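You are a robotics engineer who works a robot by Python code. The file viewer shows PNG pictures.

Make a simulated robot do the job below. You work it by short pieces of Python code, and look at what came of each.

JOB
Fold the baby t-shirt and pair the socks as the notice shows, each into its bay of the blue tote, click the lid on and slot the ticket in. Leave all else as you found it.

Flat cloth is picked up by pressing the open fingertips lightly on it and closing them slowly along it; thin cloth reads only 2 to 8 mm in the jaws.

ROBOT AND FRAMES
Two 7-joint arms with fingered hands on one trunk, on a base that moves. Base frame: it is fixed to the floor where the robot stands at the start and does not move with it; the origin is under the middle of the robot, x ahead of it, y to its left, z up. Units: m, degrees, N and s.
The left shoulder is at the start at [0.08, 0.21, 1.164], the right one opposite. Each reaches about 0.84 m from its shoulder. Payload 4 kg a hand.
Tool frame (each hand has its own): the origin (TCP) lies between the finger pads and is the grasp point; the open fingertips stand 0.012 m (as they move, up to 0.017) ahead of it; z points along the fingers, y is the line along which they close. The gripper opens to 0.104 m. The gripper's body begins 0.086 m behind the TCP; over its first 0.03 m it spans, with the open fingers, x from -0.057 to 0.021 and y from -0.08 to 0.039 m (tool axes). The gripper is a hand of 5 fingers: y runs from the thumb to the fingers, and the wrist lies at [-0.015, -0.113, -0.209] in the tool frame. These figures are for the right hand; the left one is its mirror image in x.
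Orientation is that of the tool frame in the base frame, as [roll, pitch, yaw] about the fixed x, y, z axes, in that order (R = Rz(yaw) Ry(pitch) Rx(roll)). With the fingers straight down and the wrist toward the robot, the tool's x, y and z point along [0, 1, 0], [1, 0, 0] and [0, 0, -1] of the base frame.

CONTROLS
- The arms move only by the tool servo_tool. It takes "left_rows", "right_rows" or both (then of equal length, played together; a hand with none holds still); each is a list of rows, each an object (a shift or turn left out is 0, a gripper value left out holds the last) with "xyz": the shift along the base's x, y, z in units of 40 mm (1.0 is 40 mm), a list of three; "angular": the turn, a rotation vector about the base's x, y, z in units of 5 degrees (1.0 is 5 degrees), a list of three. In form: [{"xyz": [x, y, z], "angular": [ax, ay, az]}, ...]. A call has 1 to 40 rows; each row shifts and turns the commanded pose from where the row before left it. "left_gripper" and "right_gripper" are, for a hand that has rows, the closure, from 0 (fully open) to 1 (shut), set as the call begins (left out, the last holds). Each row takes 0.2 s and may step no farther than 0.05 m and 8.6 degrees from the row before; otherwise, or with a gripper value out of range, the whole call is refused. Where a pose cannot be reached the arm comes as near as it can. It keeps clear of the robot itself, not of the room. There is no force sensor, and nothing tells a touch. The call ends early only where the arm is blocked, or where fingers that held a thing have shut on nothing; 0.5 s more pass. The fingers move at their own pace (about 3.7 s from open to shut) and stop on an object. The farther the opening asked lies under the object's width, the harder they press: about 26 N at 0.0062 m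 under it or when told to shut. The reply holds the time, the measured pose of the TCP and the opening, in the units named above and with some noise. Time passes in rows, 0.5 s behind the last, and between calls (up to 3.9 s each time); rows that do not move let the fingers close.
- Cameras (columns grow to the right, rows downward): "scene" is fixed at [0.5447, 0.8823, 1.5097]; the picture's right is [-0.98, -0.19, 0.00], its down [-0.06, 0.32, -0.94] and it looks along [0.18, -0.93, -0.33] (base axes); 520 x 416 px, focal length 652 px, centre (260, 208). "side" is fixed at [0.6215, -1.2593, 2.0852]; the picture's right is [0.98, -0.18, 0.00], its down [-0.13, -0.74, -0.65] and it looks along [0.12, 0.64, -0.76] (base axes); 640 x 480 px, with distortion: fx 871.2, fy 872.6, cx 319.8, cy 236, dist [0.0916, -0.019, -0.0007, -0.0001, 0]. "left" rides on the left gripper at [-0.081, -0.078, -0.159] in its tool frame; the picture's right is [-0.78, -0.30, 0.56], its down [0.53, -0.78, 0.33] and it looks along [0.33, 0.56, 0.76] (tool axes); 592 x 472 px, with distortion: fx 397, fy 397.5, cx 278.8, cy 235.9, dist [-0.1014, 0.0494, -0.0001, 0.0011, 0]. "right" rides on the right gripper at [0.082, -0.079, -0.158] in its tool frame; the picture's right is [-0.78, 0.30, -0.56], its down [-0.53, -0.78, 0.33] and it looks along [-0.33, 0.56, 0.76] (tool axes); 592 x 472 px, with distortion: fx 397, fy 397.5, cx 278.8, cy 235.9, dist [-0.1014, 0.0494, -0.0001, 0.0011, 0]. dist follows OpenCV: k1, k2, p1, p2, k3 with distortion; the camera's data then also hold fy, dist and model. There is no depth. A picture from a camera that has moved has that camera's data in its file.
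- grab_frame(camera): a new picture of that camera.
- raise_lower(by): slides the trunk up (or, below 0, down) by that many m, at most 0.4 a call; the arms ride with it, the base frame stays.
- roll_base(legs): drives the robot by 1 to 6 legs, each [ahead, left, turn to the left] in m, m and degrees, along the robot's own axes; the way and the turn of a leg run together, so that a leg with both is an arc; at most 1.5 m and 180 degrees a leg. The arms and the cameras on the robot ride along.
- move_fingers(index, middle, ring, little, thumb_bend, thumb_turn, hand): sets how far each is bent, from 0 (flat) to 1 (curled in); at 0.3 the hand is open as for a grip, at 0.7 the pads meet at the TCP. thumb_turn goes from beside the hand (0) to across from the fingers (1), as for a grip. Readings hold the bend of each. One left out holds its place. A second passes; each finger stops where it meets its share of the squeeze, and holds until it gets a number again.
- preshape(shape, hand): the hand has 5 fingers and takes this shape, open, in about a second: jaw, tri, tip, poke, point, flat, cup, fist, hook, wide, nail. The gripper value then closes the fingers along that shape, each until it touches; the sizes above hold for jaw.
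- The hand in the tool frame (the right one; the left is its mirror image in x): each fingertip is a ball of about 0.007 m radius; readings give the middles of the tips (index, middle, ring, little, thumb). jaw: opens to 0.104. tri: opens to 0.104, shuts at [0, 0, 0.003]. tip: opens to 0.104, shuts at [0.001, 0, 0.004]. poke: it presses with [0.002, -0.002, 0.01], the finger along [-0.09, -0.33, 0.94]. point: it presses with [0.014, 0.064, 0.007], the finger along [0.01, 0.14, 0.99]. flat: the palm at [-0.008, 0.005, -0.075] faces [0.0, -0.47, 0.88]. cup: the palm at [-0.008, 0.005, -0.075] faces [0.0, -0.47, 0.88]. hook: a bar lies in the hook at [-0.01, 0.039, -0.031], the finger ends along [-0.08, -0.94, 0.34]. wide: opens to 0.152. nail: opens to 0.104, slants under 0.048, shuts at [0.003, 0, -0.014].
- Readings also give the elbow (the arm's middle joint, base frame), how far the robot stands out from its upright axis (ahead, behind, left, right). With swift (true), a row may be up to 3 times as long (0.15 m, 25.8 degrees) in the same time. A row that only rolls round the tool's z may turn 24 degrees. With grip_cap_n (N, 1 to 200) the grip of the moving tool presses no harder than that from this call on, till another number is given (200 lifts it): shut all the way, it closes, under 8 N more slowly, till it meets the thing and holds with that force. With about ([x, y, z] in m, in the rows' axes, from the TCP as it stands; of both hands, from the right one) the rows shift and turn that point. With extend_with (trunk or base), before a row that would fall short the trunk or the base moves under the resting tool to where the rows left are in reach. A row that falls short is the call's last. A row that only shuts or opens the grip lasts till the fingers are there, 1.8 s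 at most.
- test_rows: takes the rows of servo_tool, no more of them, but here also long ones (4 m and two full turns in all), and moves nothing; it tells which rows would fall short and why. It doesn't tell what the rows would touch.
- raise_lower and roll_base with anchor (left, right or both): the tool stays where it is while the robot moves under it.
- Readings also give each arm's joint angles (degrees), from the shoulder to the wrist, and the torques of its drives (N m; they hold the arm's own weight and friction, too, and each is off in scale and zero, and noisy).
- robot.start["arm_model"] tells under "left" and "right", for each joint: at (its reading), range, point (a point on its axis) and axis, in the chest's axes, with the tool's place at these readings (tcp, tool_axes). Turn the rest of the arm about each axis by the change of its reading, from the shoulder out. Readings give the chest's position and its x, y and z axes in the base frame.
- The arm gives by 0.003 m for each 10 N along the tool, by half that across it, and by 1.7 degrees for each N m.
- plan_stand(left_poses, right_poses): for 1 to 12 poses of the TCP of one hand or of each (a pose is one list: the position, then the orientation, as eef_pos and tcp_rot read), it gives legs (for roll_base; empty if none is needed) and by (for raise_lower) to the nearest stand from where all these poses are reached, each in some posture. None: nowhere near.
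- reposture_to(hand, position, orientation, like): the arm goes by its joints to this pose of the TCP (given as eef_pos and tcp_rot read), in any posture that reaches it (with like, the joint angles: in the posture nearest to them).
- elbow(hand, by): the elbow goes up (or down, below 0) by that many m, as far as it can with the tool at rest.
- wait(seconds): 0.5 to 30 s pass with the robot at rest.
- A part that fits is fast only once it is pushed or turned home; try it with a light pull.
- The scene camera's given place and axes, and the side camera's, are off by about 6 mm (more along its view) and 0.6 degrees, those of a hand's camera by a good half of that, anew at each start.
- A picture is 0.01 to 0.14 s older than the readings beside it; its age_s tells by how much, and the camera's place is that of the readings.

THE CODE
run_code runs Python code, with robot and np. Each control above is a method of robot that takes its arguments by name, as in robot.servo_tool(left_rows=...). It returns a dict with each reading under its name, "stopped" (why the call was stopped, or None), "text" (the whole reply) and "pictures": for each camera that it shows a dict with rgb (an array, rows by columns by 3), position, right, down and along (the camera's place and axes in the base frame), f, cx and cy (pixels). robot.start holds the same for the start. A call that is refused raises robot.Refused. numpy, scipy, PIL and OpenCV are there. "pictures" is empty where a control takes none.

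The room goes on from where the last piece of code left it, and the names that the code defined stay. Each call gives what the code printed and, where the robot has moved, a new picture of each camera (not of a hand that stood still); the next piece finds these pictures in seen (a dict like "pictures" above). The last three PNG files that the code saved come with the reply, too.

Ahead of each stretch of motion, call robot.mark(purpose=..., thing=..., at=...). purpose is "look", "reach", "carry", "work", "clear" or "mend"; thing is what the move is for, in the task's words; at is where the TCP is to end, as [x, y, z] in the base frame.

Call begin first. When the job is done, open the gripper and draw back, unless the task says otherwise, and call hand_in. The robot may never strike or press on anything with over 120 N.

Request:
begin()

```text
The code runs in /workdir/runs/start0.
time: 0.0
left_eef_pos: [0.4604, 0.0571, 0.9674]
left_tcp_rot: [-180.0, -0.1, 90.0]
left_finger_gap: 0.1037
left_shape: jaw
left_bend: [0.3, 0.3, 0.3, 0.3, 0.3, 0.97]
left_fingertips: [[-0.0061, 0.058, 0.0035], [0.0108, 0.0587, 0.0036], [0.0277, 0.0597, 0.0], [0.0422, 0.057, -0.0182], [0.0002, -0.0587, 0.0022]]
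left_joint angles: [-67.9, 50.0, 51.4, 112.9, -45.9, -97.6, -11.9]
left_joint torques: [-0.16, 6.55, -2.5, 2.37, 0.15, 1.29, -0.03]
left_elbow: [0.149, -0.001, 0.962]
right_eef_pos: [0.4113, -0.4113, 1.0198]
right_tcp_rot: [-179.9, -0.1, 89.9]
right_finger_gap: 0.1037
right_shape: jaw
right_bend: [0.3, 0.3, 0.3, 0.3, 0.3, 0.97]
right_fingertips: [[0.0066, 0.0582, 0.0032], [-0.012, 0.0589, 0.0043], [-0.0277, 0.0593, 0.0003], [-0.043, 0.057, -0.0185], [0.0001, -0.0589, 0.0021]]
right_joint angles: [84.8, 63.3, -50.1, 110.0, 67.0, -97.0, 5.8]
right_joint torques: [0.14, 10.12, 3.9, 1.36, -0.07, 0.85, 0.06]
right_elbow: [0.088, -0.473, 1.018]
trunk travel left (down, up): [-0.539, 0.301]
robot x, y, heading: [0.0026, -0.0024, 0.0]
stands out: [0.54, 0.27, 0.3, 0.54]
chest position: [0.0021, -0.0018, 1.1644]
chest axes: [[1.0, 0.0, -0.0018], [0.0, 1.0, 0.0017], [0.0018, -0.0017, 1.0]]
at 0 s; pictures: scene, right, left, side
```

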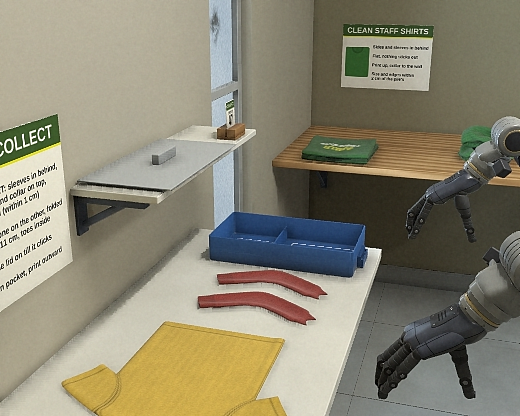

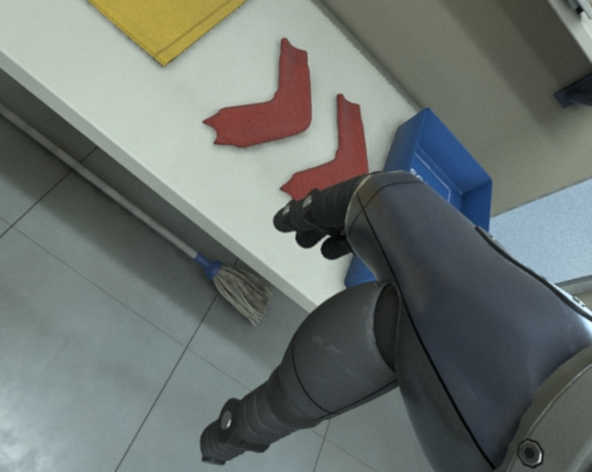

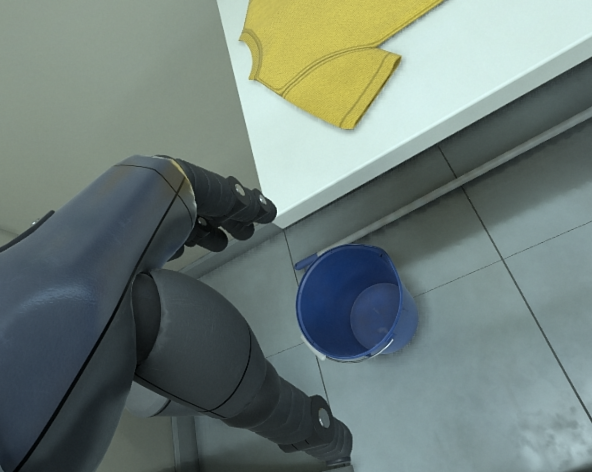

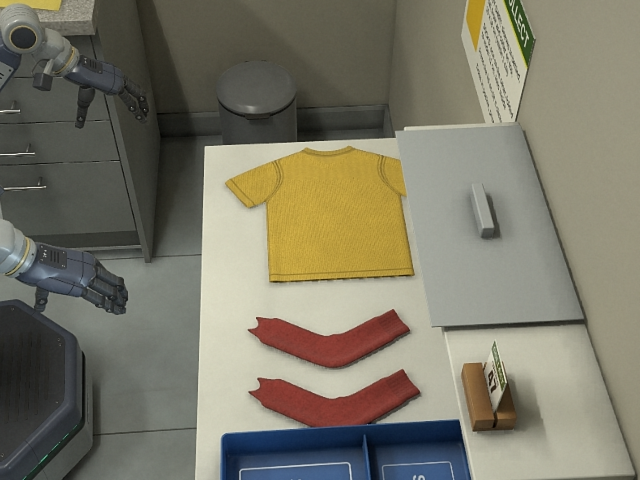

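```python
from PIL import Image
import cv2, json
S=robot.start
print(S.keys())
P=S['pictures']
for k,v in P.items():
    print(k,{a:(b if a!='rgb' else b.shape) for a,b in v.items()})
print(S['arm_model'])
def save(img,name,box=None,s=3):
    im=Image.fromarray(img)
    if box: im=im.crop(box)
    im=im.resize((int(im.width*s),int(im.height*s)),Image.LANCZOS); im.save(name)
save(P['scene']['rgb'],'a.png',(0,90,270,320),5)
save(P['side']['rgb'],'b.png',(430,0,570,140),7)
save(P['side']['rgb'],'c.png',(180,110,640,480),3)
```

```text
dict_keys(['stopped', 'text', 'time', 'left_eef_pos', 'left_tcp_rot', 'left_finger_gap', 'left_shape', 'left_bend', 'left_fingertips', 'left_joint angles', 'left_joint torques', 'left_elbow', 'right_eef_pos', 'right_tcp_rot', 'right_finger_gap', 'right_shape', 'right_bend', 'right_fingertips', 'right_joint angles', 'right_joint torques', 'right_elbow', 'trunk travel left (down, up)', 'robot x, y, heading', 'stands out', 'chest position', 'chest axes', 'pictures', 'arm_model'])
scene {'position': array([0.5447, 0.8823, 1.5097]), 'right': array([-0.9821, -0.1882,  0.    ]), 'down': array([-0.0621,  0.324 , -0.944 ]), 'along': array([ 0.1777, -0.9271, -0.3299]), 'f': 652.4, 'cx': 260.0, 'cy': 208.0, 'age_s': 0.048, 'rgb': (416, 520, 3)}
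right {'position': array([ 0.3333, -0.3296,  1.1783]), 'right': array([ 0.297 , -0.7769,  0.5552]), 'down': array([-0.7781, -0.5339, -0.3308]), 'along': array([ 0.5534, -0.3338, -0.7631]), 'f': 397.0, 'cx': 278.8, 'cy': 235.9, 'fy': 397.5, 'dist': array([-1.014e-01,  4.940e-02, -1.000e-04,  1.100e-03,  0.000e+00]), 'model': 'radial', 'age_s': 0.031, 'rgb': (472, 592, 3)}
left {'position': array([ 0.3821, -0.0248,  1.126 ]), 'right': array([-0.296 , -0.7766, -0.5561]), 'down': array([-0.7778,  0.5339, -0.3315]), 'along': array([ 0.5543,  0.3345, -0.7621]), 'f': 397.0, 'cx': 278.8, 'cy': 235.9, 'fy': 397.5, 'dist': array([-1.014e-01,  4.940e-02, -1.000e-04,  1.100e-03,  0.000e+00]), 'model': 'radial', 'age_s': 0.043, 'rgb': (472, 592, 3)}
side {'position': array([ 0.6215, -1.2593,  2.0852]), 'right': array([ 0.984, -0.178,  0.   ]), 'down': array([-0.1347, -0.7445, -0.6539]), 'along': array([ 0.1164,  0.6434, -0.7566]), 'f': 871.2, 'cx': 319.8, 'cy': 236.0, 'fy': 872.6, 'dist': array([ 0.0916, -0.019 , -0.0007, -0.0001,  0.    ]), 'model': 'radial', 'age_s': 0.027, 'rgb': (480, 640, 3)}
{'left': {'at': [-67.92, 49.99, 51.41, 112.94, -45.93, -97.64, -11.89], 'range': [[-107.0, 107.0], [-66.0, 124.0], [-147.0, 147.0], [2.0, 147.0], [-164.0, 164.0], [-115.0, 115.0], [-172.0, 172.0]], 'point': [[0.0777, 0.2121, 0.0699], [0.0779, 0.212, -0.0001], [0.1039, 0.148, -0.0578], [0.1471, 0.0002, -0.2021], [0.2014, 0.0337, -0.1276], [0.3427, 0.0758, 0.0135], [0.385, 0.0756, -0.0423]], 'axis': [[-0.0018, 0.0017, 1.0], [-0.9267, -0.3759, -0.0011], [-0.2891, 0.7109, 0.6412], [-0.3903, -0.6991, 0.5991], [-0.6924, -0.2061, -0.6915], [0.1645, -0.9782, 0.1268], [-0.6043, 0.0016, 0.7968]], 'slides': [False, False, False, False, False, False, False], 'tcp': [0.4568, 0.0603, -0.1954], 'tool_axes':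 [[-0.0004, 1.0, -0.0024], [1.0, 0.0004, 0.0031], [0.0031, -0.0024, -1.0]]}, 'right': {'at': [84.85, 63.33, -50.1, 110.0, 66.95, -97.02, 5.85], 'range': [[-107.0, 107.0], [-66.0, 124.0], [-147.0, 147.0], [2.0, 147.0], [-164.0, 164.0], [-115.0, 115.0], [-172.0, 172.0]], 'point': [[0.0777, -0.2079, 0.0706], [0.0779, -0.208, 0.0006], [0.0852, -0.2882, -0.0397], [0.0864, -0.4709, -0.1451], [0.148, -0.443, -0.074], [0.2936, -0.4225, 0.0674], [0.3358, -0.4226, 0.0116]], 'axis': [[0.0018, -0.0017, -1.0], [-0.996, -0.0898, -0.0017], [0.0811, -0.8908, -0.4471], [-0.6092, -0.3994, 0.6851], [0.7136, 0.1009, 0.6933], [0.0798, -0.9948, 0.0626], [0.6036, -0.0017, -0.7973]], 'slides': [False, False, False, False, False, False, False], 'tcp': [0.4075, -0.4078, -0.1416], 'tool_axes': [[0.0014, 1.0, -0.0011], [1.0, -0.0014, 0.0023], [0.0022, -0.0011, -1.0]]}}
at 0 s; pictures: a.png, b.png, c.png
```

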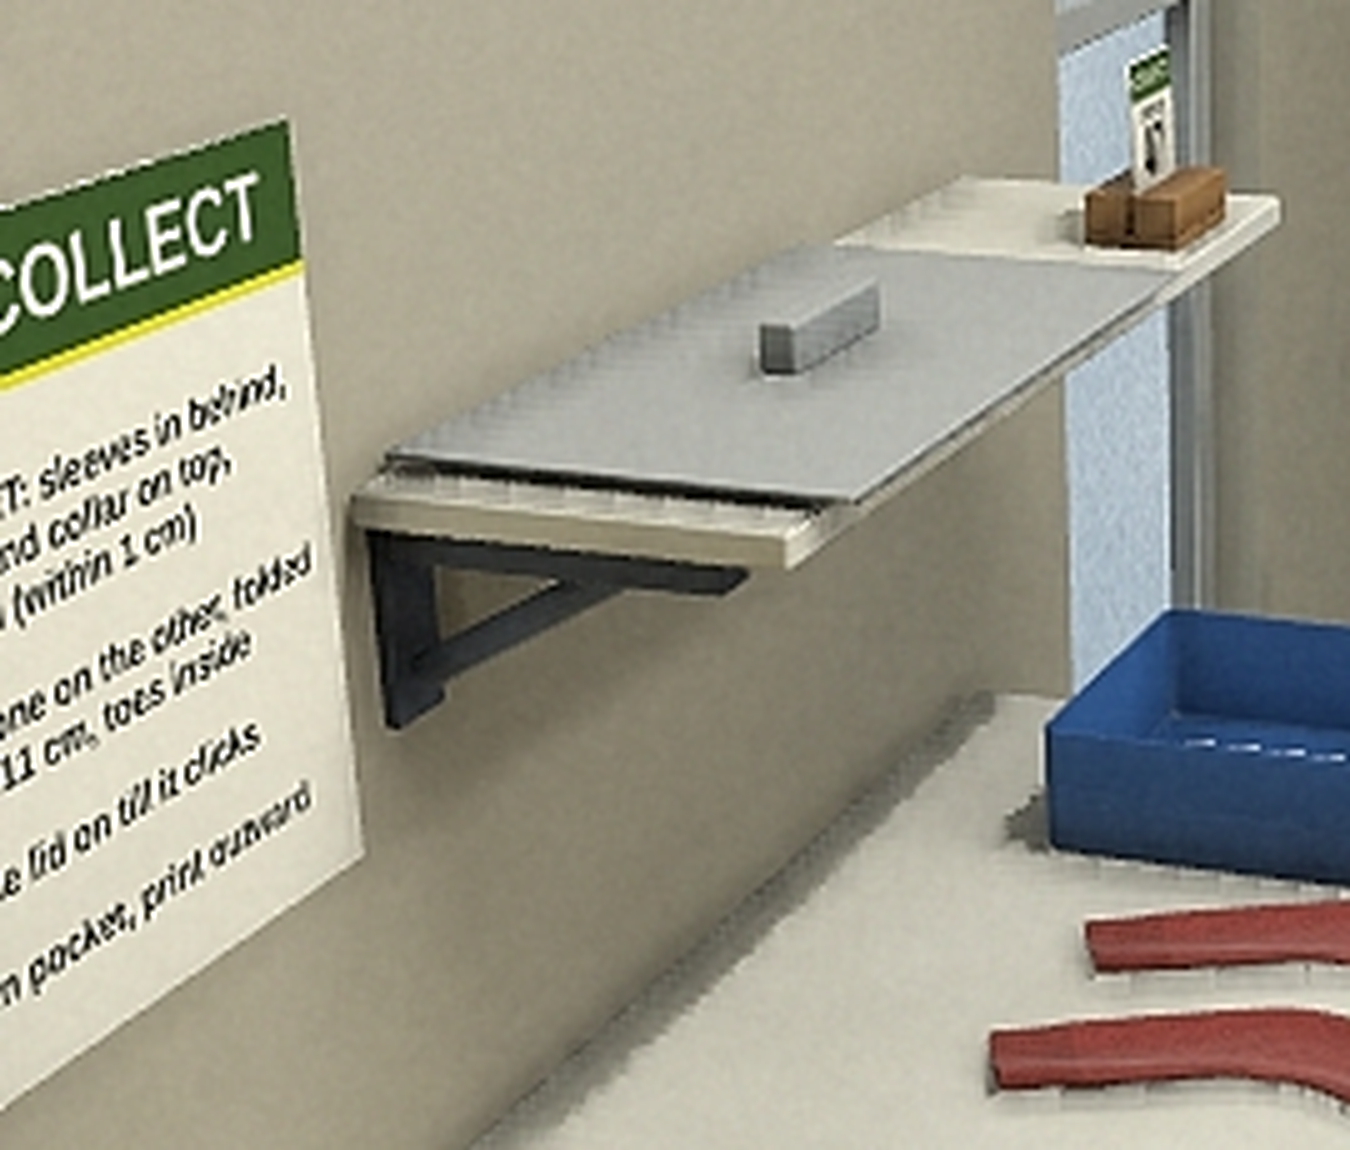

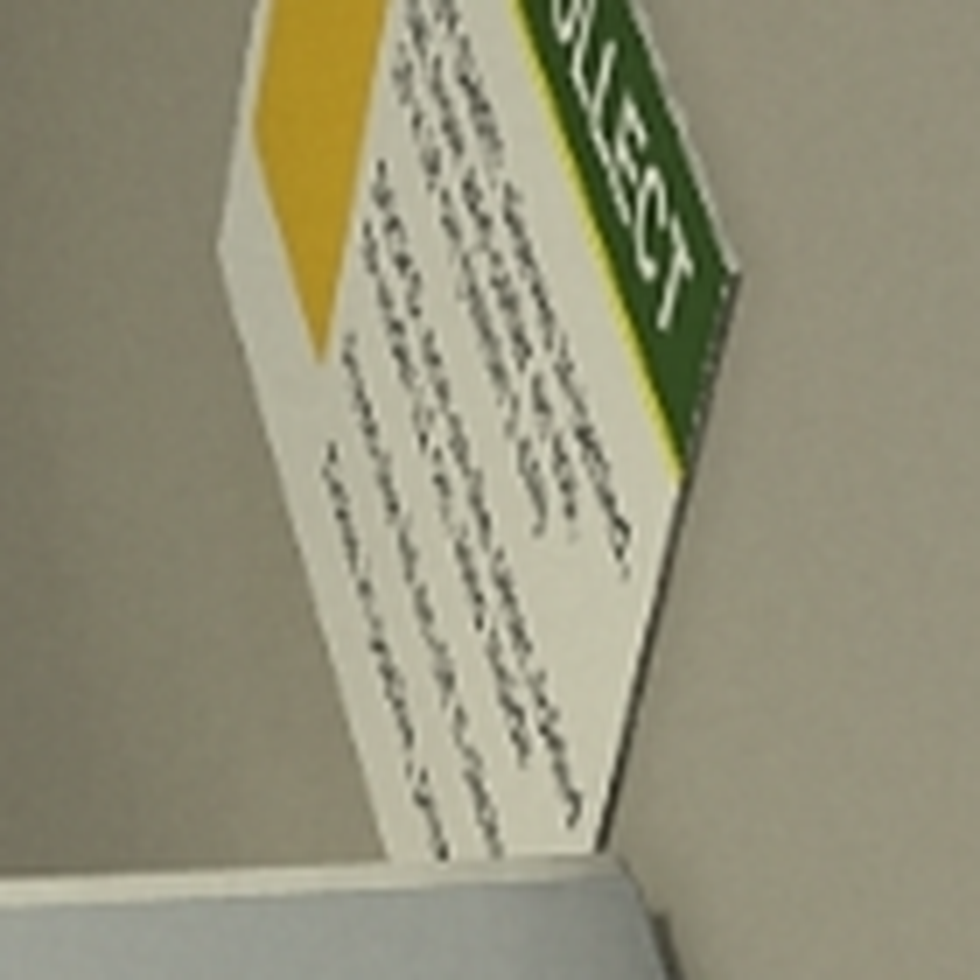

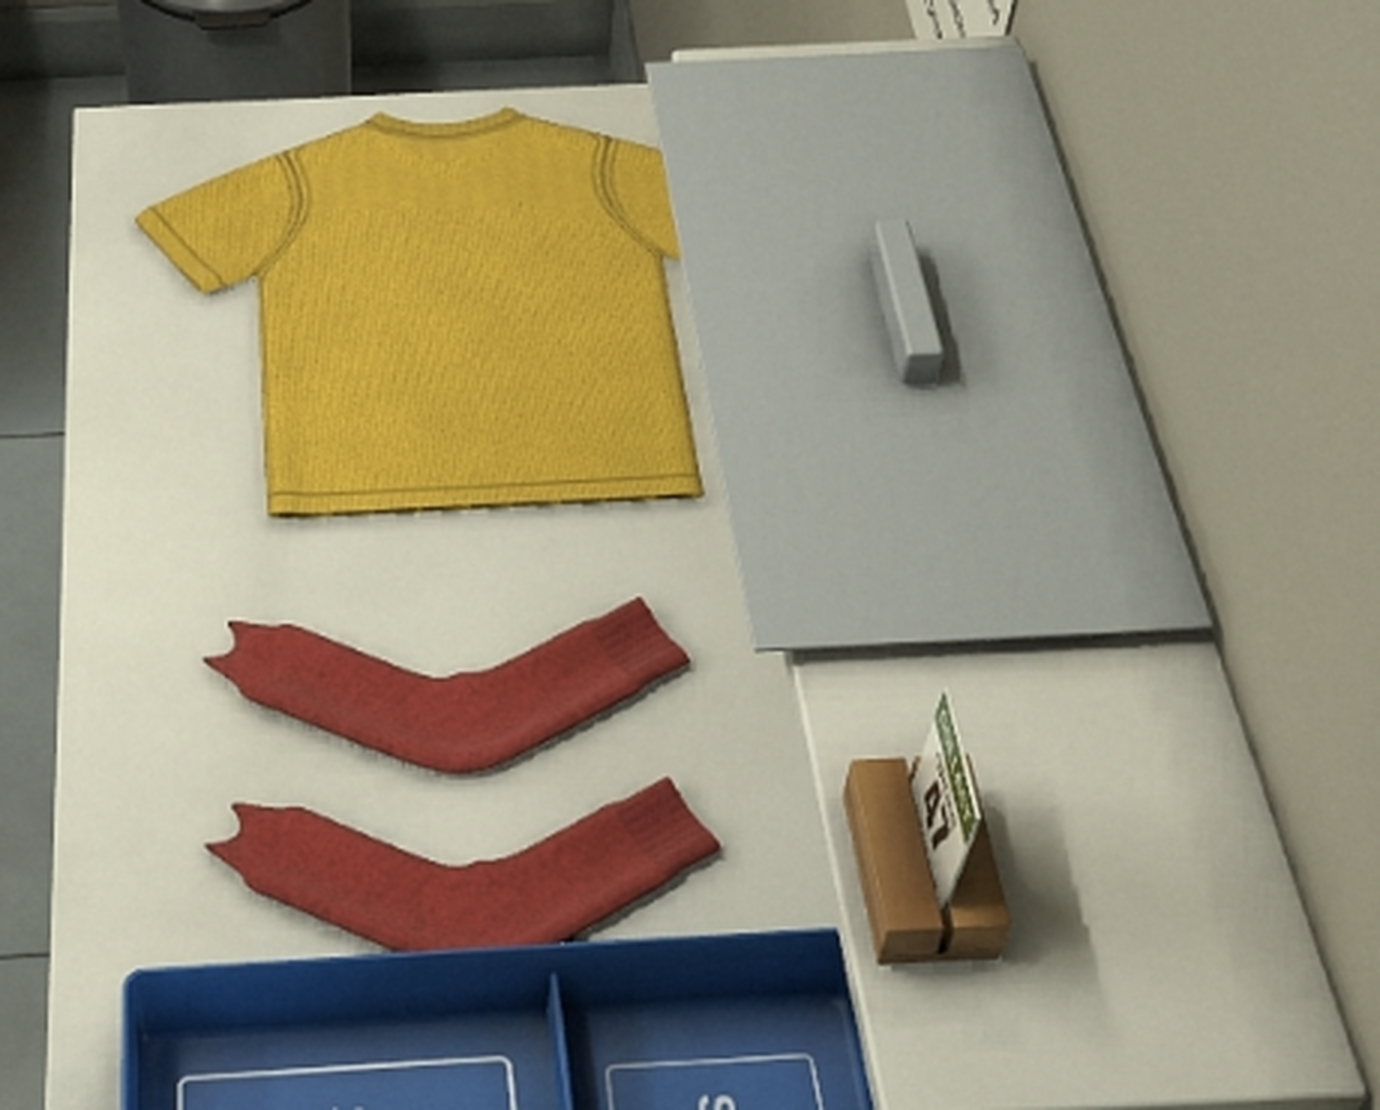

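```python
from scipy.spatial.transform import Rotation as Rot
def K_of(c):
    return np.array([[c['f'],0,c['cx']],[0,c.get('fy',c['f']),c['cy']],[0,0,1.]]), np.array(c.get('dist',np.zeros(5)),float)
def Rc(c):
    M=np.array([c['right'],c['down'],c['along']],float)
    u,s,vt=np.linalg.svd(M); return u@vt
def ray(c,u,v):
    K,D=K_of(c)
    p=cv2.undistortPointsIter(np.array([[[u,v]]],float),K,D,None,None,(3,50,1e-9))[0,0]
    d=Rc(c).T@np.array([p[0],p[1],1.]); return np.array(c['position'],float),d/np.linalg.norm(d)
def proj(c,X):
    K,D=K_of(c); X=np.atleast_2d(np.array(X,float))
    Y=(X-c['position'])@Rc(c).T
    return cv2.projectPoints(Y,np.zeros(3),np.zeros(3),K,D)[0].reshape(-1,2)
def onz(c,u,v,z):
    o,d=ray(c,u,v); return o+d*(z-o[2])/d[2]
def onax(c,u,v,ax,z):
    o,d=ray(c,u,v); return o+d*(z-o[ax])/d[ax]
def tri(*obs):
    A=np.zeros((3,3));b=np.zeros(3);rs=[]
    for c,u,v in obs:
        o,d=ray(c,u,v);M=np.eye(3)-np.outer(d,d);A+=M;b+=M@o;rs.append((o,M))
    X=np.linalg.solve(A,b)
    return X,[round(float(np.linalg.norm(M@(X-o))),4) for o,M in rs]
np.set_printoptions(precision=4,suppress=True,linewidth=150)
sc,sd,cl,cr=P['scene'],P['side'],P['left'],P['right']
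print('hem near', tri((sc,284.5,340),(sd,269.5,282),(cr,164,66)))
print('hem far', tri((sc,165,321.5),(sd,414.5,275)))
print('sleeve', tri((sd,225,182.5),(cl,353,129)))
print('sleeve2', tri((sd,249,207.5),(cl,402,56)))
print('table corner', tri((sd,205,146),(cl,282,228)))
print('lid corners', tri((sc,171,190),(sd,395.5,131)), tri((sc,77,181),(sd,520,125)))
print('lid corners2', tri((sc,234,144),(sd,431.5,326.5)), tri((sc,160,139),(sd,584,319.5)))
print('notice TR', tri((sc,58,114),(sd,535.5,39)))
print('tote', tri((sc,209.5,235),(sd,459,420)))
print('ticket', tri((sc,226,103),(sd,495,341)), tri((sc,234,99),(sd,507.5,385)))
save(sc['rgb'],'a.png',(180,190,400,340),6)
save(cr['rgb'],'b.png',(150,0,520,330),3.5)
```

```text
hem near (array([ 0.7097, -0.2707,  0.8154]), [0.0059, 0.0042, 0.0027])
hem far (array([ 0.9765, -0.3024,  0.8145]), [0.0036, 0.0036])
sleeve (array([ 0.6544, -0.0098,  0.8244]), [0.0028, 0.0028])
sleeve2 (array([ 0.6934, -0.0876,  0.8255]), [0.0027, 0.0027])
table corner (array([0.6212, 0.1102, 0.8108]), [0.0039, 0.0039])
lid corners (array([ 0.9311, -0.2482,  1.1312]), [0.003, 0.003]) (array([ 1.1327, -0.2692,  1.1305]), [0.0036, 0.0036])
lid corners2 (array([ 0.8924, -0.6278,  1.1311]), [0.0064, 0.0064]) (array([ 1.0919, -0.6513,  1.1296]), [0.0038, 0.0038])
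notice TR (array([ 1.1414, -0.235 ,  1.2713]), [0.0027, 0.0027])
tote (array([ 0.9602, -0.6389,  0.8829]), [0.0096, 0.0096])
ticket (array([ 0.9353, -0.7171,  1.2147]), [0.0037, 0.0037]) (array([ 0.9295, -0.7779,  1.2151]), [0.0028, 0.0028])
at 0 s; pictures: a.png, b.png
```

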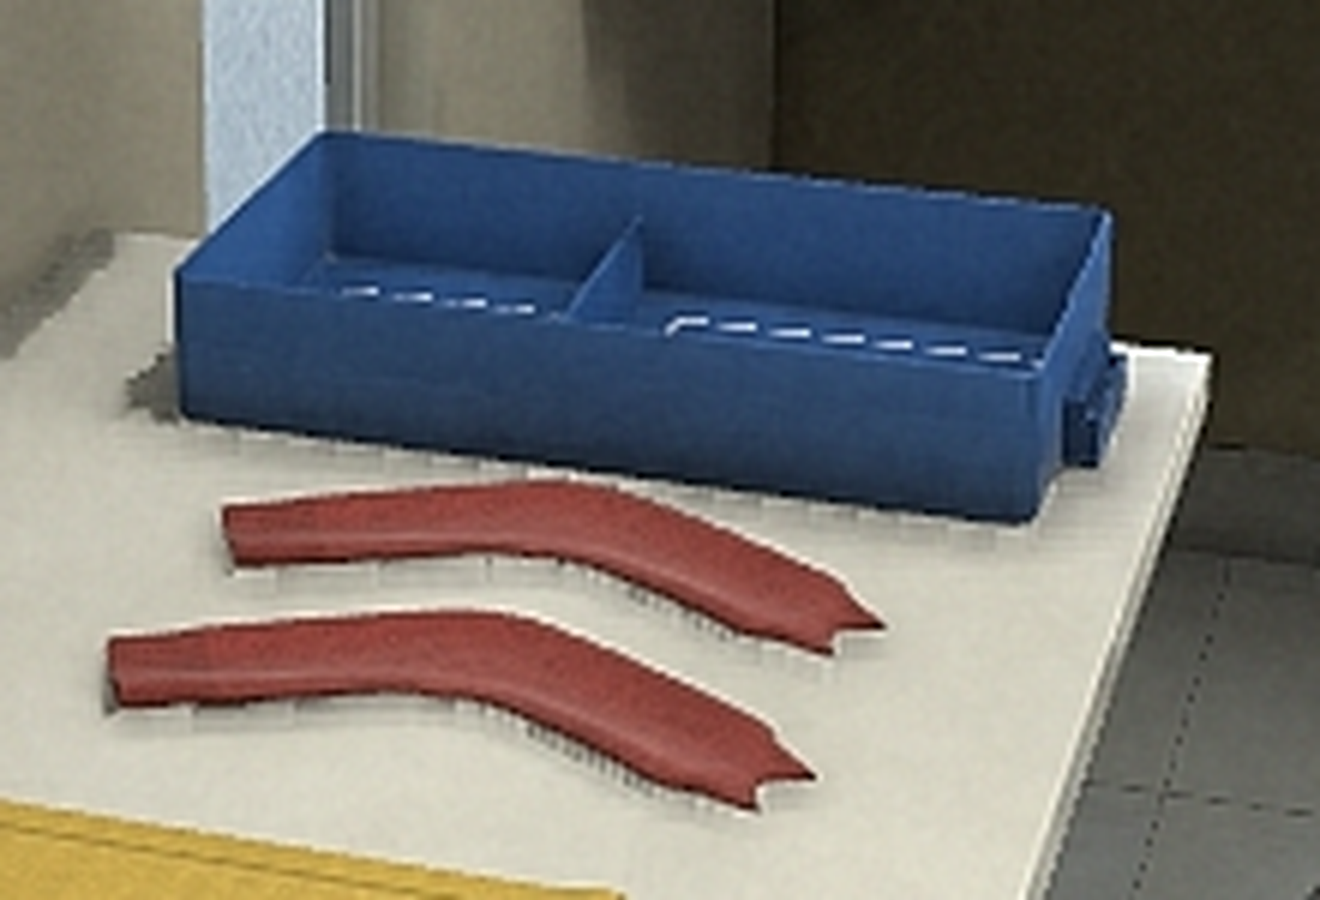

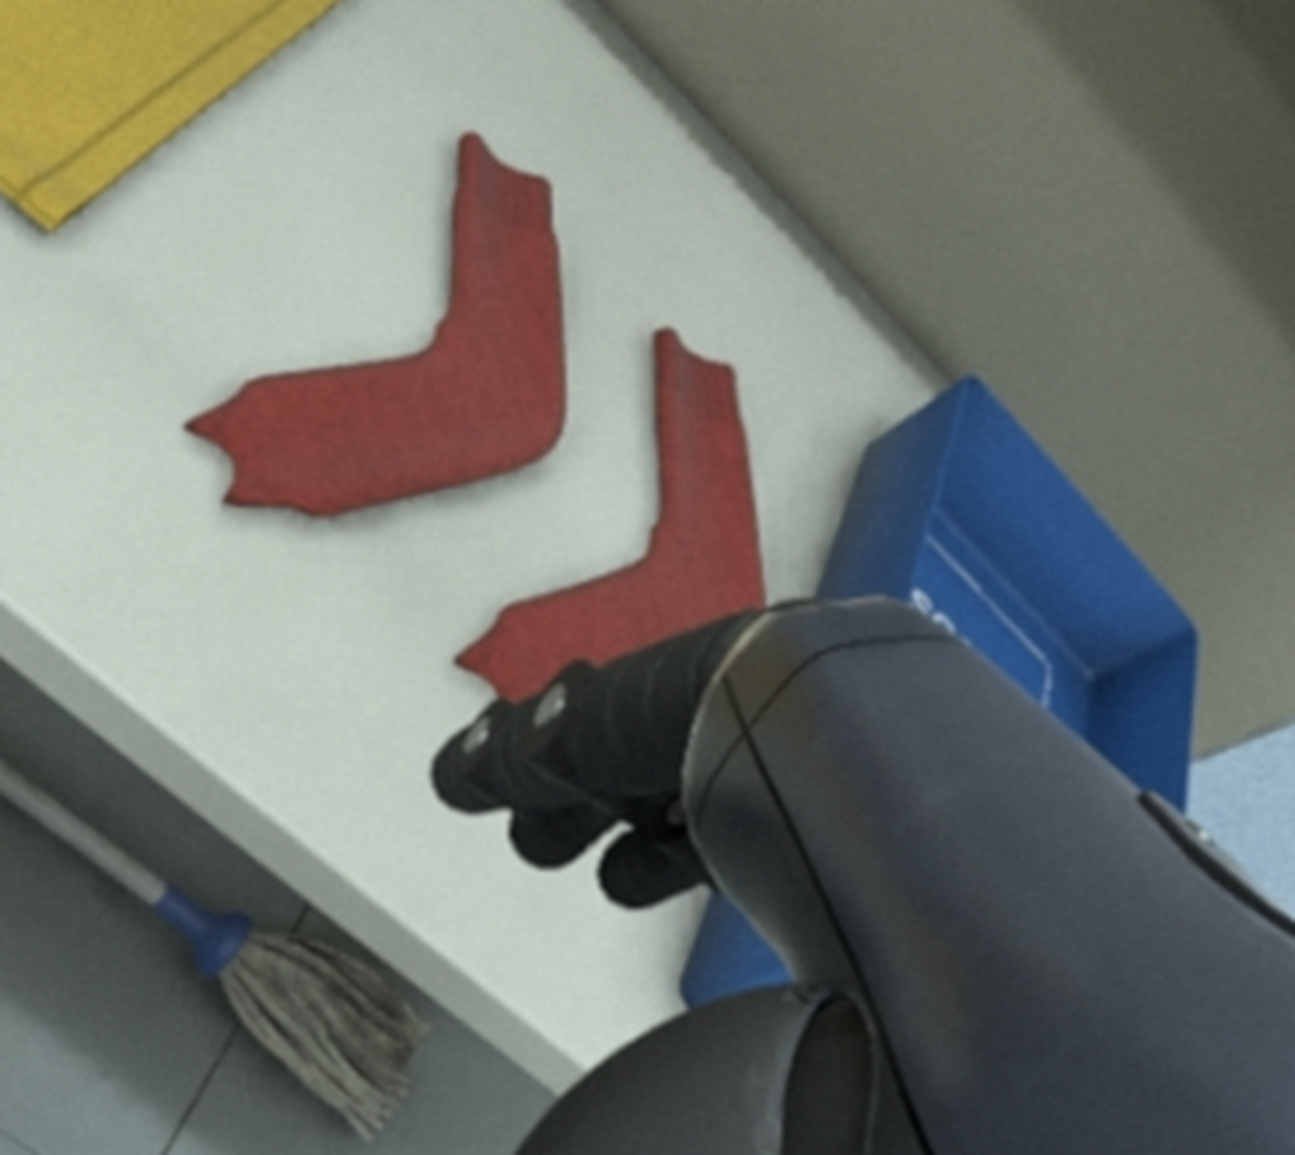

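```python
def ortho(c,z,x0,x1,y0,y1,res=0.001,grid=0.05):
    # picture: up = +x, left = +y
    xs=np.arange(x1,x0,-res); ys=np.arange(y1,y0,-res)
    X,Y=np.meshgrid(xs,ys,indexing='ij')
    pts=np.stack([X.ravel(),Y.ravel(),np.full(X.size,z)],1)
    Yc=(pts-c['position'])@Rc(c).T
    K,D=K_of(c)
    x=Yc[:,0]/Yc[:,2];y=Yc[:,1]/Yc[:,2];r2=x*x+y*y
    k=1+D[0]*r2+D[1]*r2*r2
    xd=x*k+2*D[2]*x*y+D[3]*(r2+2*x*x); yd=y*k+D[2]*(r2+2*y*y)+2*D[3]*x*y
    u=K[0,0]*xd+K[0,2];v=K[1,1]*yd+K[1,2]
    u[(Yc[:,2]<=0.01)|(r2>1.6)]=-10
    im=cv2.remap(c['rgb'],u.reshape(X.shape).astype('f4'),v.reshape(X.shape).astype('f4'),cv2.INTER_CUBIC)
    im=np.ascontiguousarray(im)
    if grid:
        ov=im.copy()
        for gx in np.arange(np.ceil(x0/grid)*grid,x1,grid):
            r=int(round((x1-gx)/res)); cv2.line(ov,(0,r),(im.shape[1],r),(0,255,255),1); cv2.putText(im,'%.2f'%gx,(0,r-2),0,0.4,(255,0,255),1); cv2.putText(ov,'%.2f'%gx,(0,r-2),0,0.4,(255,0,255),1)
        for gy in np.arange(np.ceil(y0/grid)*grid,y1,grid):
            r=int(round((y1-gy)/res)); cv2.line(ov,(r,0),(r,im.shape[0]),(0,255,255),1); cv2.putText(im,'%.2f'%gy,(r+2,12),0,0.4,(255,0,255),1); cv2.putText(ov,'%.2f'%gy,(r+2,12),0,0.4,(255,0,255),1)
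        im=cv2.addWeighted(im,0.7,ov,0.3,0)
    return im
Image.fromarray(ortho(sd,0.815,0.45,1.2,-1.0,0.2)).save('a.png')
Image.fromarray(ortho(sc,0.815,0.45,1.2,-1.0,0.2)).save('b.png')
a=ortho(cl,0.815,0.45,1.2,-1.0,0.2); b=ortho(cr,0.815,0.45,1.2,-1.0,0.2)
a[:,420:]=b[:,420:]
Image.fromarray(a).save('c.png')
```

```text
at 0 s; pictures: a.png, b.png, c.png
```

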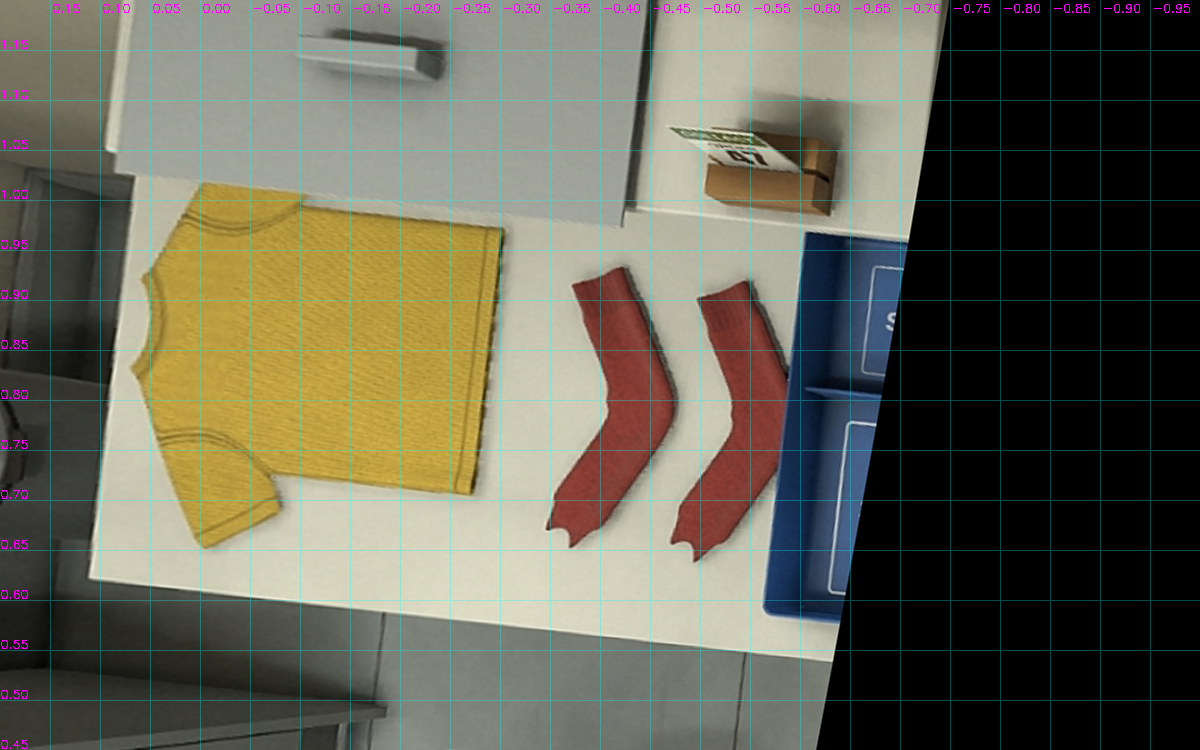

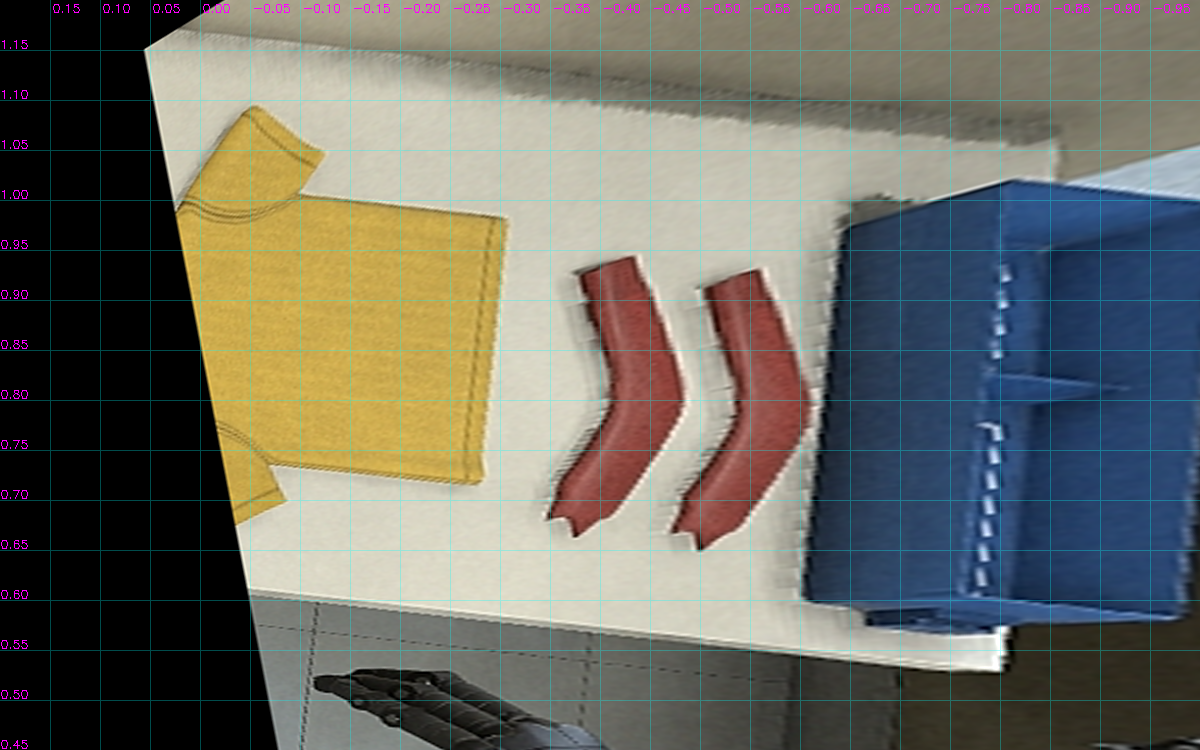

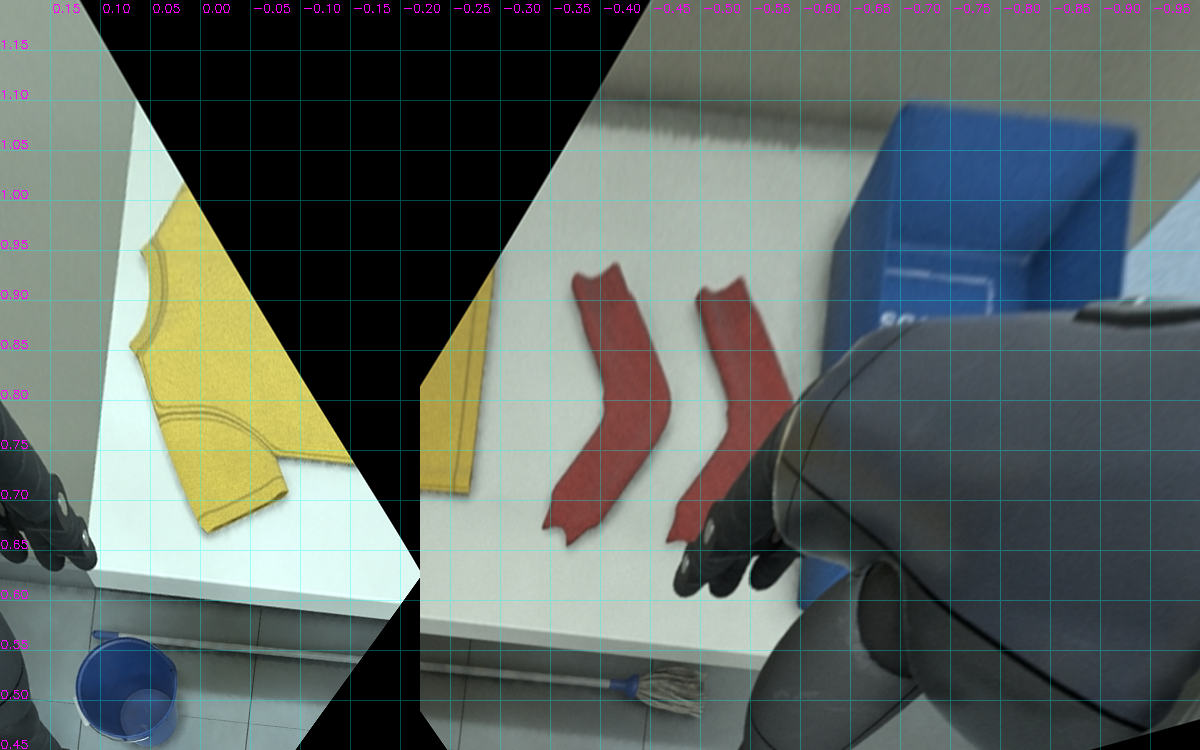

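```python
Image.fromarray(ortho(cl,0.01,0.1,1.4,-0.6,0.9,res=0.0015,grid=0.1)).save('a.png')
Image.fromarray(ortho(cr,0.01,0.1,1.4,-1.2,0.3,res=0.0015,grid=0.1)).save('b.png')
Image.fromarray(ortho(sd,0.2,-0.3,1.0,-0.8,0.9,res=0.0015,grid=0.1)).save('c.png')
print('bucket rim',[onz(cl,u,v,0.25) for u,v in [(297,300),(350,360),(400,300),(350,245)]])
print('edge',onz(sd,205,146,.815),onz(sd,196,478,.815),onz(cr,0,50,.815),onz(cr,315,305,.815))
print('notice', onax(sd,461,36,0,1.18), onax(sd,535.5,39,0,1.1414),onax(sc,73,261,0,1.1414))
```

```text
bucket rim [array([0.8142, 0.3762, 0.25  ]), array([0.6127, 0.3032, 0.25  ]), array([0.6802, 0.1365, 0.25  ]), array([0.8688, 0.1838, 0.25  ])]
edge [0.6232 0.1105 0.815 ] [ 0.541  -0.6304  0.815 ] [ 0.5908 -0.1483  0.815 ] [ 0.5432 -0.5646  0.815 ]
notice [1.18   0.1748 0.9735] [ 1.1414 -0.2319  1.2665] [ 1.1414 -0.2304  0.9755]
at 0 s; pictures: a.png, b.png, c.png
```

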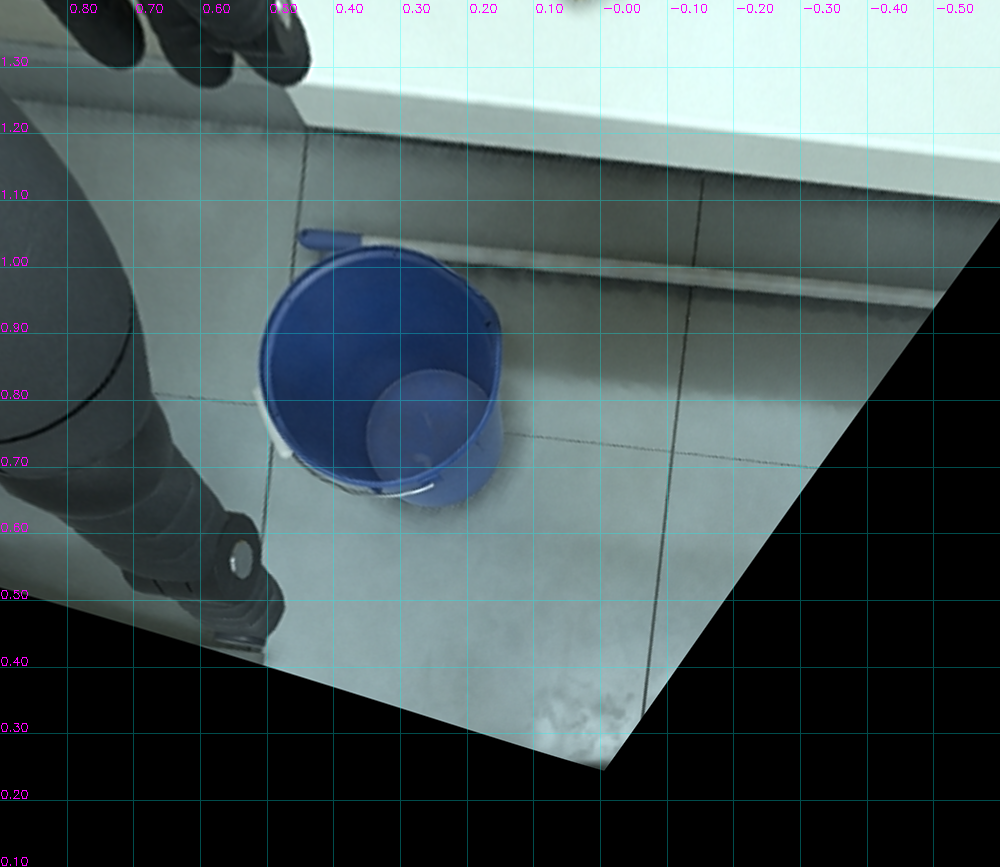

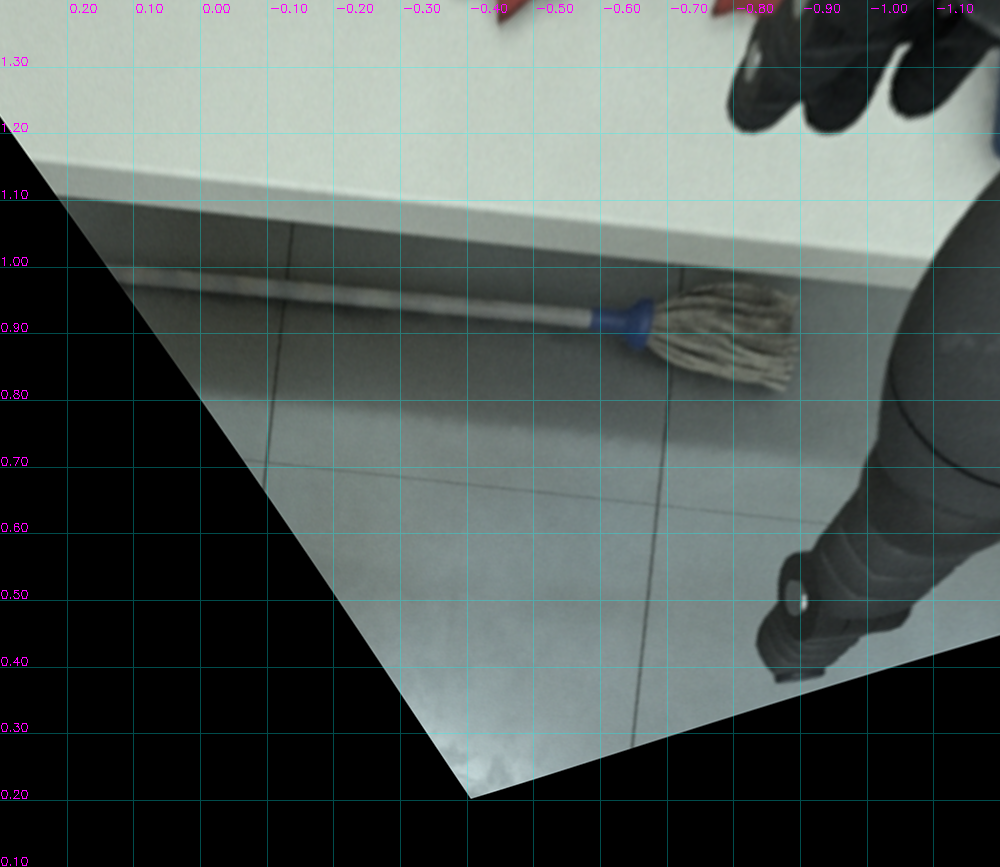

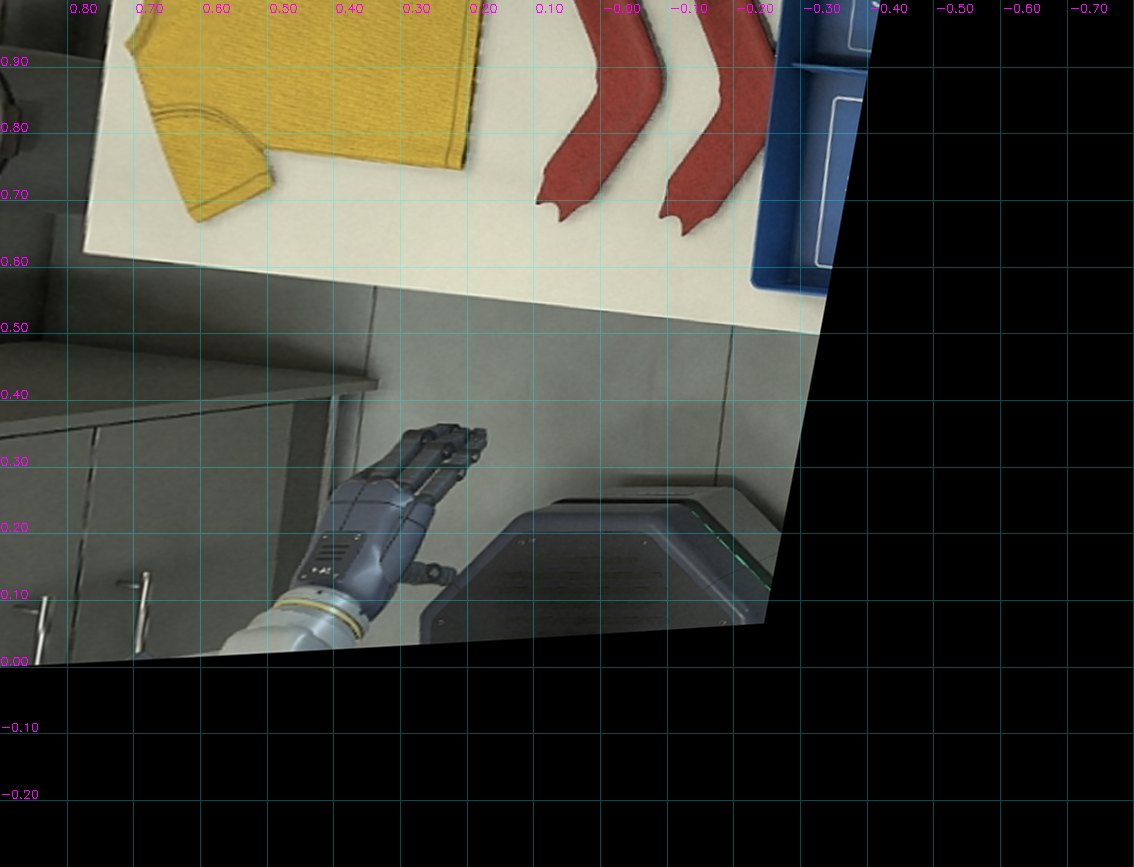

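```python
from scipy.optimize import least_squares
AM=S['arm_model']
TH=np.radians(-6.33)
U=np.array([np.cos(TH),np.sin(TH),0]);V=np.array([-np.sin(TH),np.cos(TH),0]);Z=np.array([0,0,1.])
RT=np.stack([U,V,Z],1)
def W(u,v,z): return u*U+v*V+z*Z
def T(p): return np.asarray(p)@RT
def fk(h,q):
    m=AM[h];R=np.eye(3);t=np.zeros(3);pts=[]
    for i in range(7):
        a=np.array(m['axis'][i]);a/=np.linalg.norm(a);p=np.array(m['point'][i])
        pts.append(R@p+t)
        Ri=Rot.from_rotvec(a*np.radians(q[i]-m['at'][i])).as_matrix()
        t=t+R@(p-Ri@p);R=R@Ri
    return R@np.array(m['tcp'])+t, R@np.array(m['tool_axes']).T, np.array(pts)
def ik(h,p,R,q0):
    m=AM[h];lo,hi=np.array(m['range']).T
    def f(q):
        pp,RR,_=fk(h,q)
        return np.r_[(pp-p)*1000,Rot.from_matrix(RR@R.T).as_rotvec()*300,(q-q0)*0.003]
    r=least_squares(f,np.clip(q0,lo+2.1,hi-2.1),bounds=(lo+2,hi-2))
    return r.x,np.linalg.norm(r.fun[:3]),np.linalg.norm(r.fun[3:6])/300*57.3
R0=np.array([[0,1,0],[1,0,0],[0,0,-1.]])
def Rt(yaw=0,pitch=0,roll=0):
    # in table axes: pitch>0 tips the fingers toward the wall, roll about u
    return Rot.from_euler('z',yaw,degrees=True).as_matrix()@Rot.from_euler('x',roll,degrees=True).as_matrix()@Rot.from_euler('y',-pitch,degrees=True).as_matrix()@R0
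print(fk('left',AM['left']['at'])[:2])
for name,p in dict(hemN=(.708,-.272),hemF=(.975,-.303),colN=(.83,.068),colF=(.925,.058),slN1=(.653,-.003),slN2=(.69,-.08),pitN=(.727,-.07),pitF=(.995,-.1),slF1=(1.085,-.052),slF2=(1.04,-.122),wall=(1.1414,-.232),shelf=(.931,-.248),edge=(.6232,.1105)).items(): print(name,T([*p,0])[:2])
for bu in (0.34,0.38):
  for h,pt in [('left',(1.07,0.06)),('left',(1.0,0.09)),('right',(0.99,-0.18)),('left',(0.67,0.06)),('right',(0.74,-0.18))]:
    q,e,ea=ik(h,np.array([pt[0]-bu,pt[1]+0.03,0.825-1.164]),Rt(),np.array(AM[h]['at']))
    print(bu,h,pt,q.round(),round(e,1),round(ea,1))
```

```text
(array([ 0.4568,  0.0603, -0.1954]), array([[-0.0004,  1.    ,  0.0031],
       [ 1.    ,  0.0004, -0.0024],
       [-0.0024,  0.0031, -1.    ]]))
hemN [ 0.7337 -0.1923]
hemF [ 1.0025 -0.1937]
colN [0.8174 0.1591]
colF [0.913  0.1596]
slN1 [0.6493 0.069 ]
slN2 [ 0.6946 -0.0034]
pitN [0.7303 0.0106]
pitF [1.     0.0103]
slF1 [1.0841 0.0679]
slF2 [ 1.0471 -0.0066]
wall [ 1.16   -0.1047]
shelf [ 0.9527 -0.1438]
edge [0.6072 0.1785]
0.34 left (1.07, 0.06) [-24.  66.  51.  33. -45. -51.  -1.] 0.0 0.0
0.34 left (1.0, 0.09) [-36.  54.  56.  62. -35. -61. -14.] 0.0 0.0
0.34 right (0.99, -0.18) [ 26.  57. -67.  67.  30. -64.  35.] 0.0 0.0
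0.34 left (0.67, 0.06) [-68. -13.  26. 130. -19. -90.  39.] 0.0 0.0
0.34 right (0.74, -0.18) [  74.   34. -105.  123.    8.  -83.   44.] 0.0 0.0
0.38 left (1.07, 0.06) [-33.  59.  54.  50. -40. -57.  -7.] 0.0 0.0
0.38 left (1.0, 0.09) [-43.  49.  58.  74. -32. -66. -15.] 0.0 0.0
0.38 right (0.99, -0.18) [ 32.  52. -69.  78.  26. -69.  38.] 0.0 0.0
0.38 left (0.67, 0.06) [-67. -20.  16. 135. -23. -91.  48.] 0.0 0.0
0.38 right (0.74, -0.18) [  81.   39. -119.  130.    5.  -83.   53.] 0.0 0.0
at 0 s; pictures: none, as the robot has not moved
```

```python
robot.mark(purpose="reach",thing="baby t-shirt",at=[0.80,-0.05,0.967])
r=robot.roll_base(legs=[[0.336,-0.036,-6.33]])
print(r['text'])
last=r
```

```text
time: 2.5
left_eef_pos: [0.7965, -0.048, 0.9684]
left_tcp_rot: [180.0, -0.1, 83.7]
left_finger_gap: 0.1037
left_shape: jaw
left_bend: [0.3, 0.3, 0.3, 0.3, 0.3, 0.97]
left_fingertips: [[-0.0061, 0.058, 0.0035], [0.0108, 0.0587, 0.0036], [0.0277, 0.0597, 0.0], [0.0422, 0.057, -0.0182], [0.0002, -0.0587, 0.0022]]
left_joint angles: [-68.0, 50.0, 51.3, 113.1, -46.0, -97.8, -11.9]
left_joint torques: [0.3, 6.92, -2.21, 2.02, 0.24, 1.44, -0.01]
left_elbow: [0.482, -0.072, 0.962]
right_eef_pos: [0.6963, -0.5083, 1.021]
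right_tcp_rot: [180.0, -0.2, 83.6]
right_finger_gap: 0.1037
right_shape: jaw
right_bend: [0.3, 0.3, 0.3, 0.3, 0.3, 0.97]
right_fingertips: [[0.0066, 0.0582, 0.0032], [-0.012, 0.0589, 0.0043], [-0.0277, 0.0593, 0.0003], [-0.043, 0.057, -0.0185], [0.0001, -0.0589, 0.0021]]
right_joint angles: [85.0, 63.3, -50.0, 110.1, 67.1, -97.1, 5.8]
right_joint torques: [-0.52, 10.24, 3.11, 1.54, -0.15, 0.93, -0.02]
right_elbow: [0.37, -0.534, 1.018]
trunk travel left (down, up): [-0.54, 0.3]
robot x, y, heading: [0.3365, -0.0546, -6.2]
stands out: [0.53, 0.27, 0.3, 0.54]
chest position: [0.3352, -0.0565, 1.1644]
chest axes: [[0.994, -0.1091, -0.0003], [0.1091, 0.994, 0.0015], [0.0001, -0.0016, 1.0]]
at 3 s; pictures: scene, right, left, side
```

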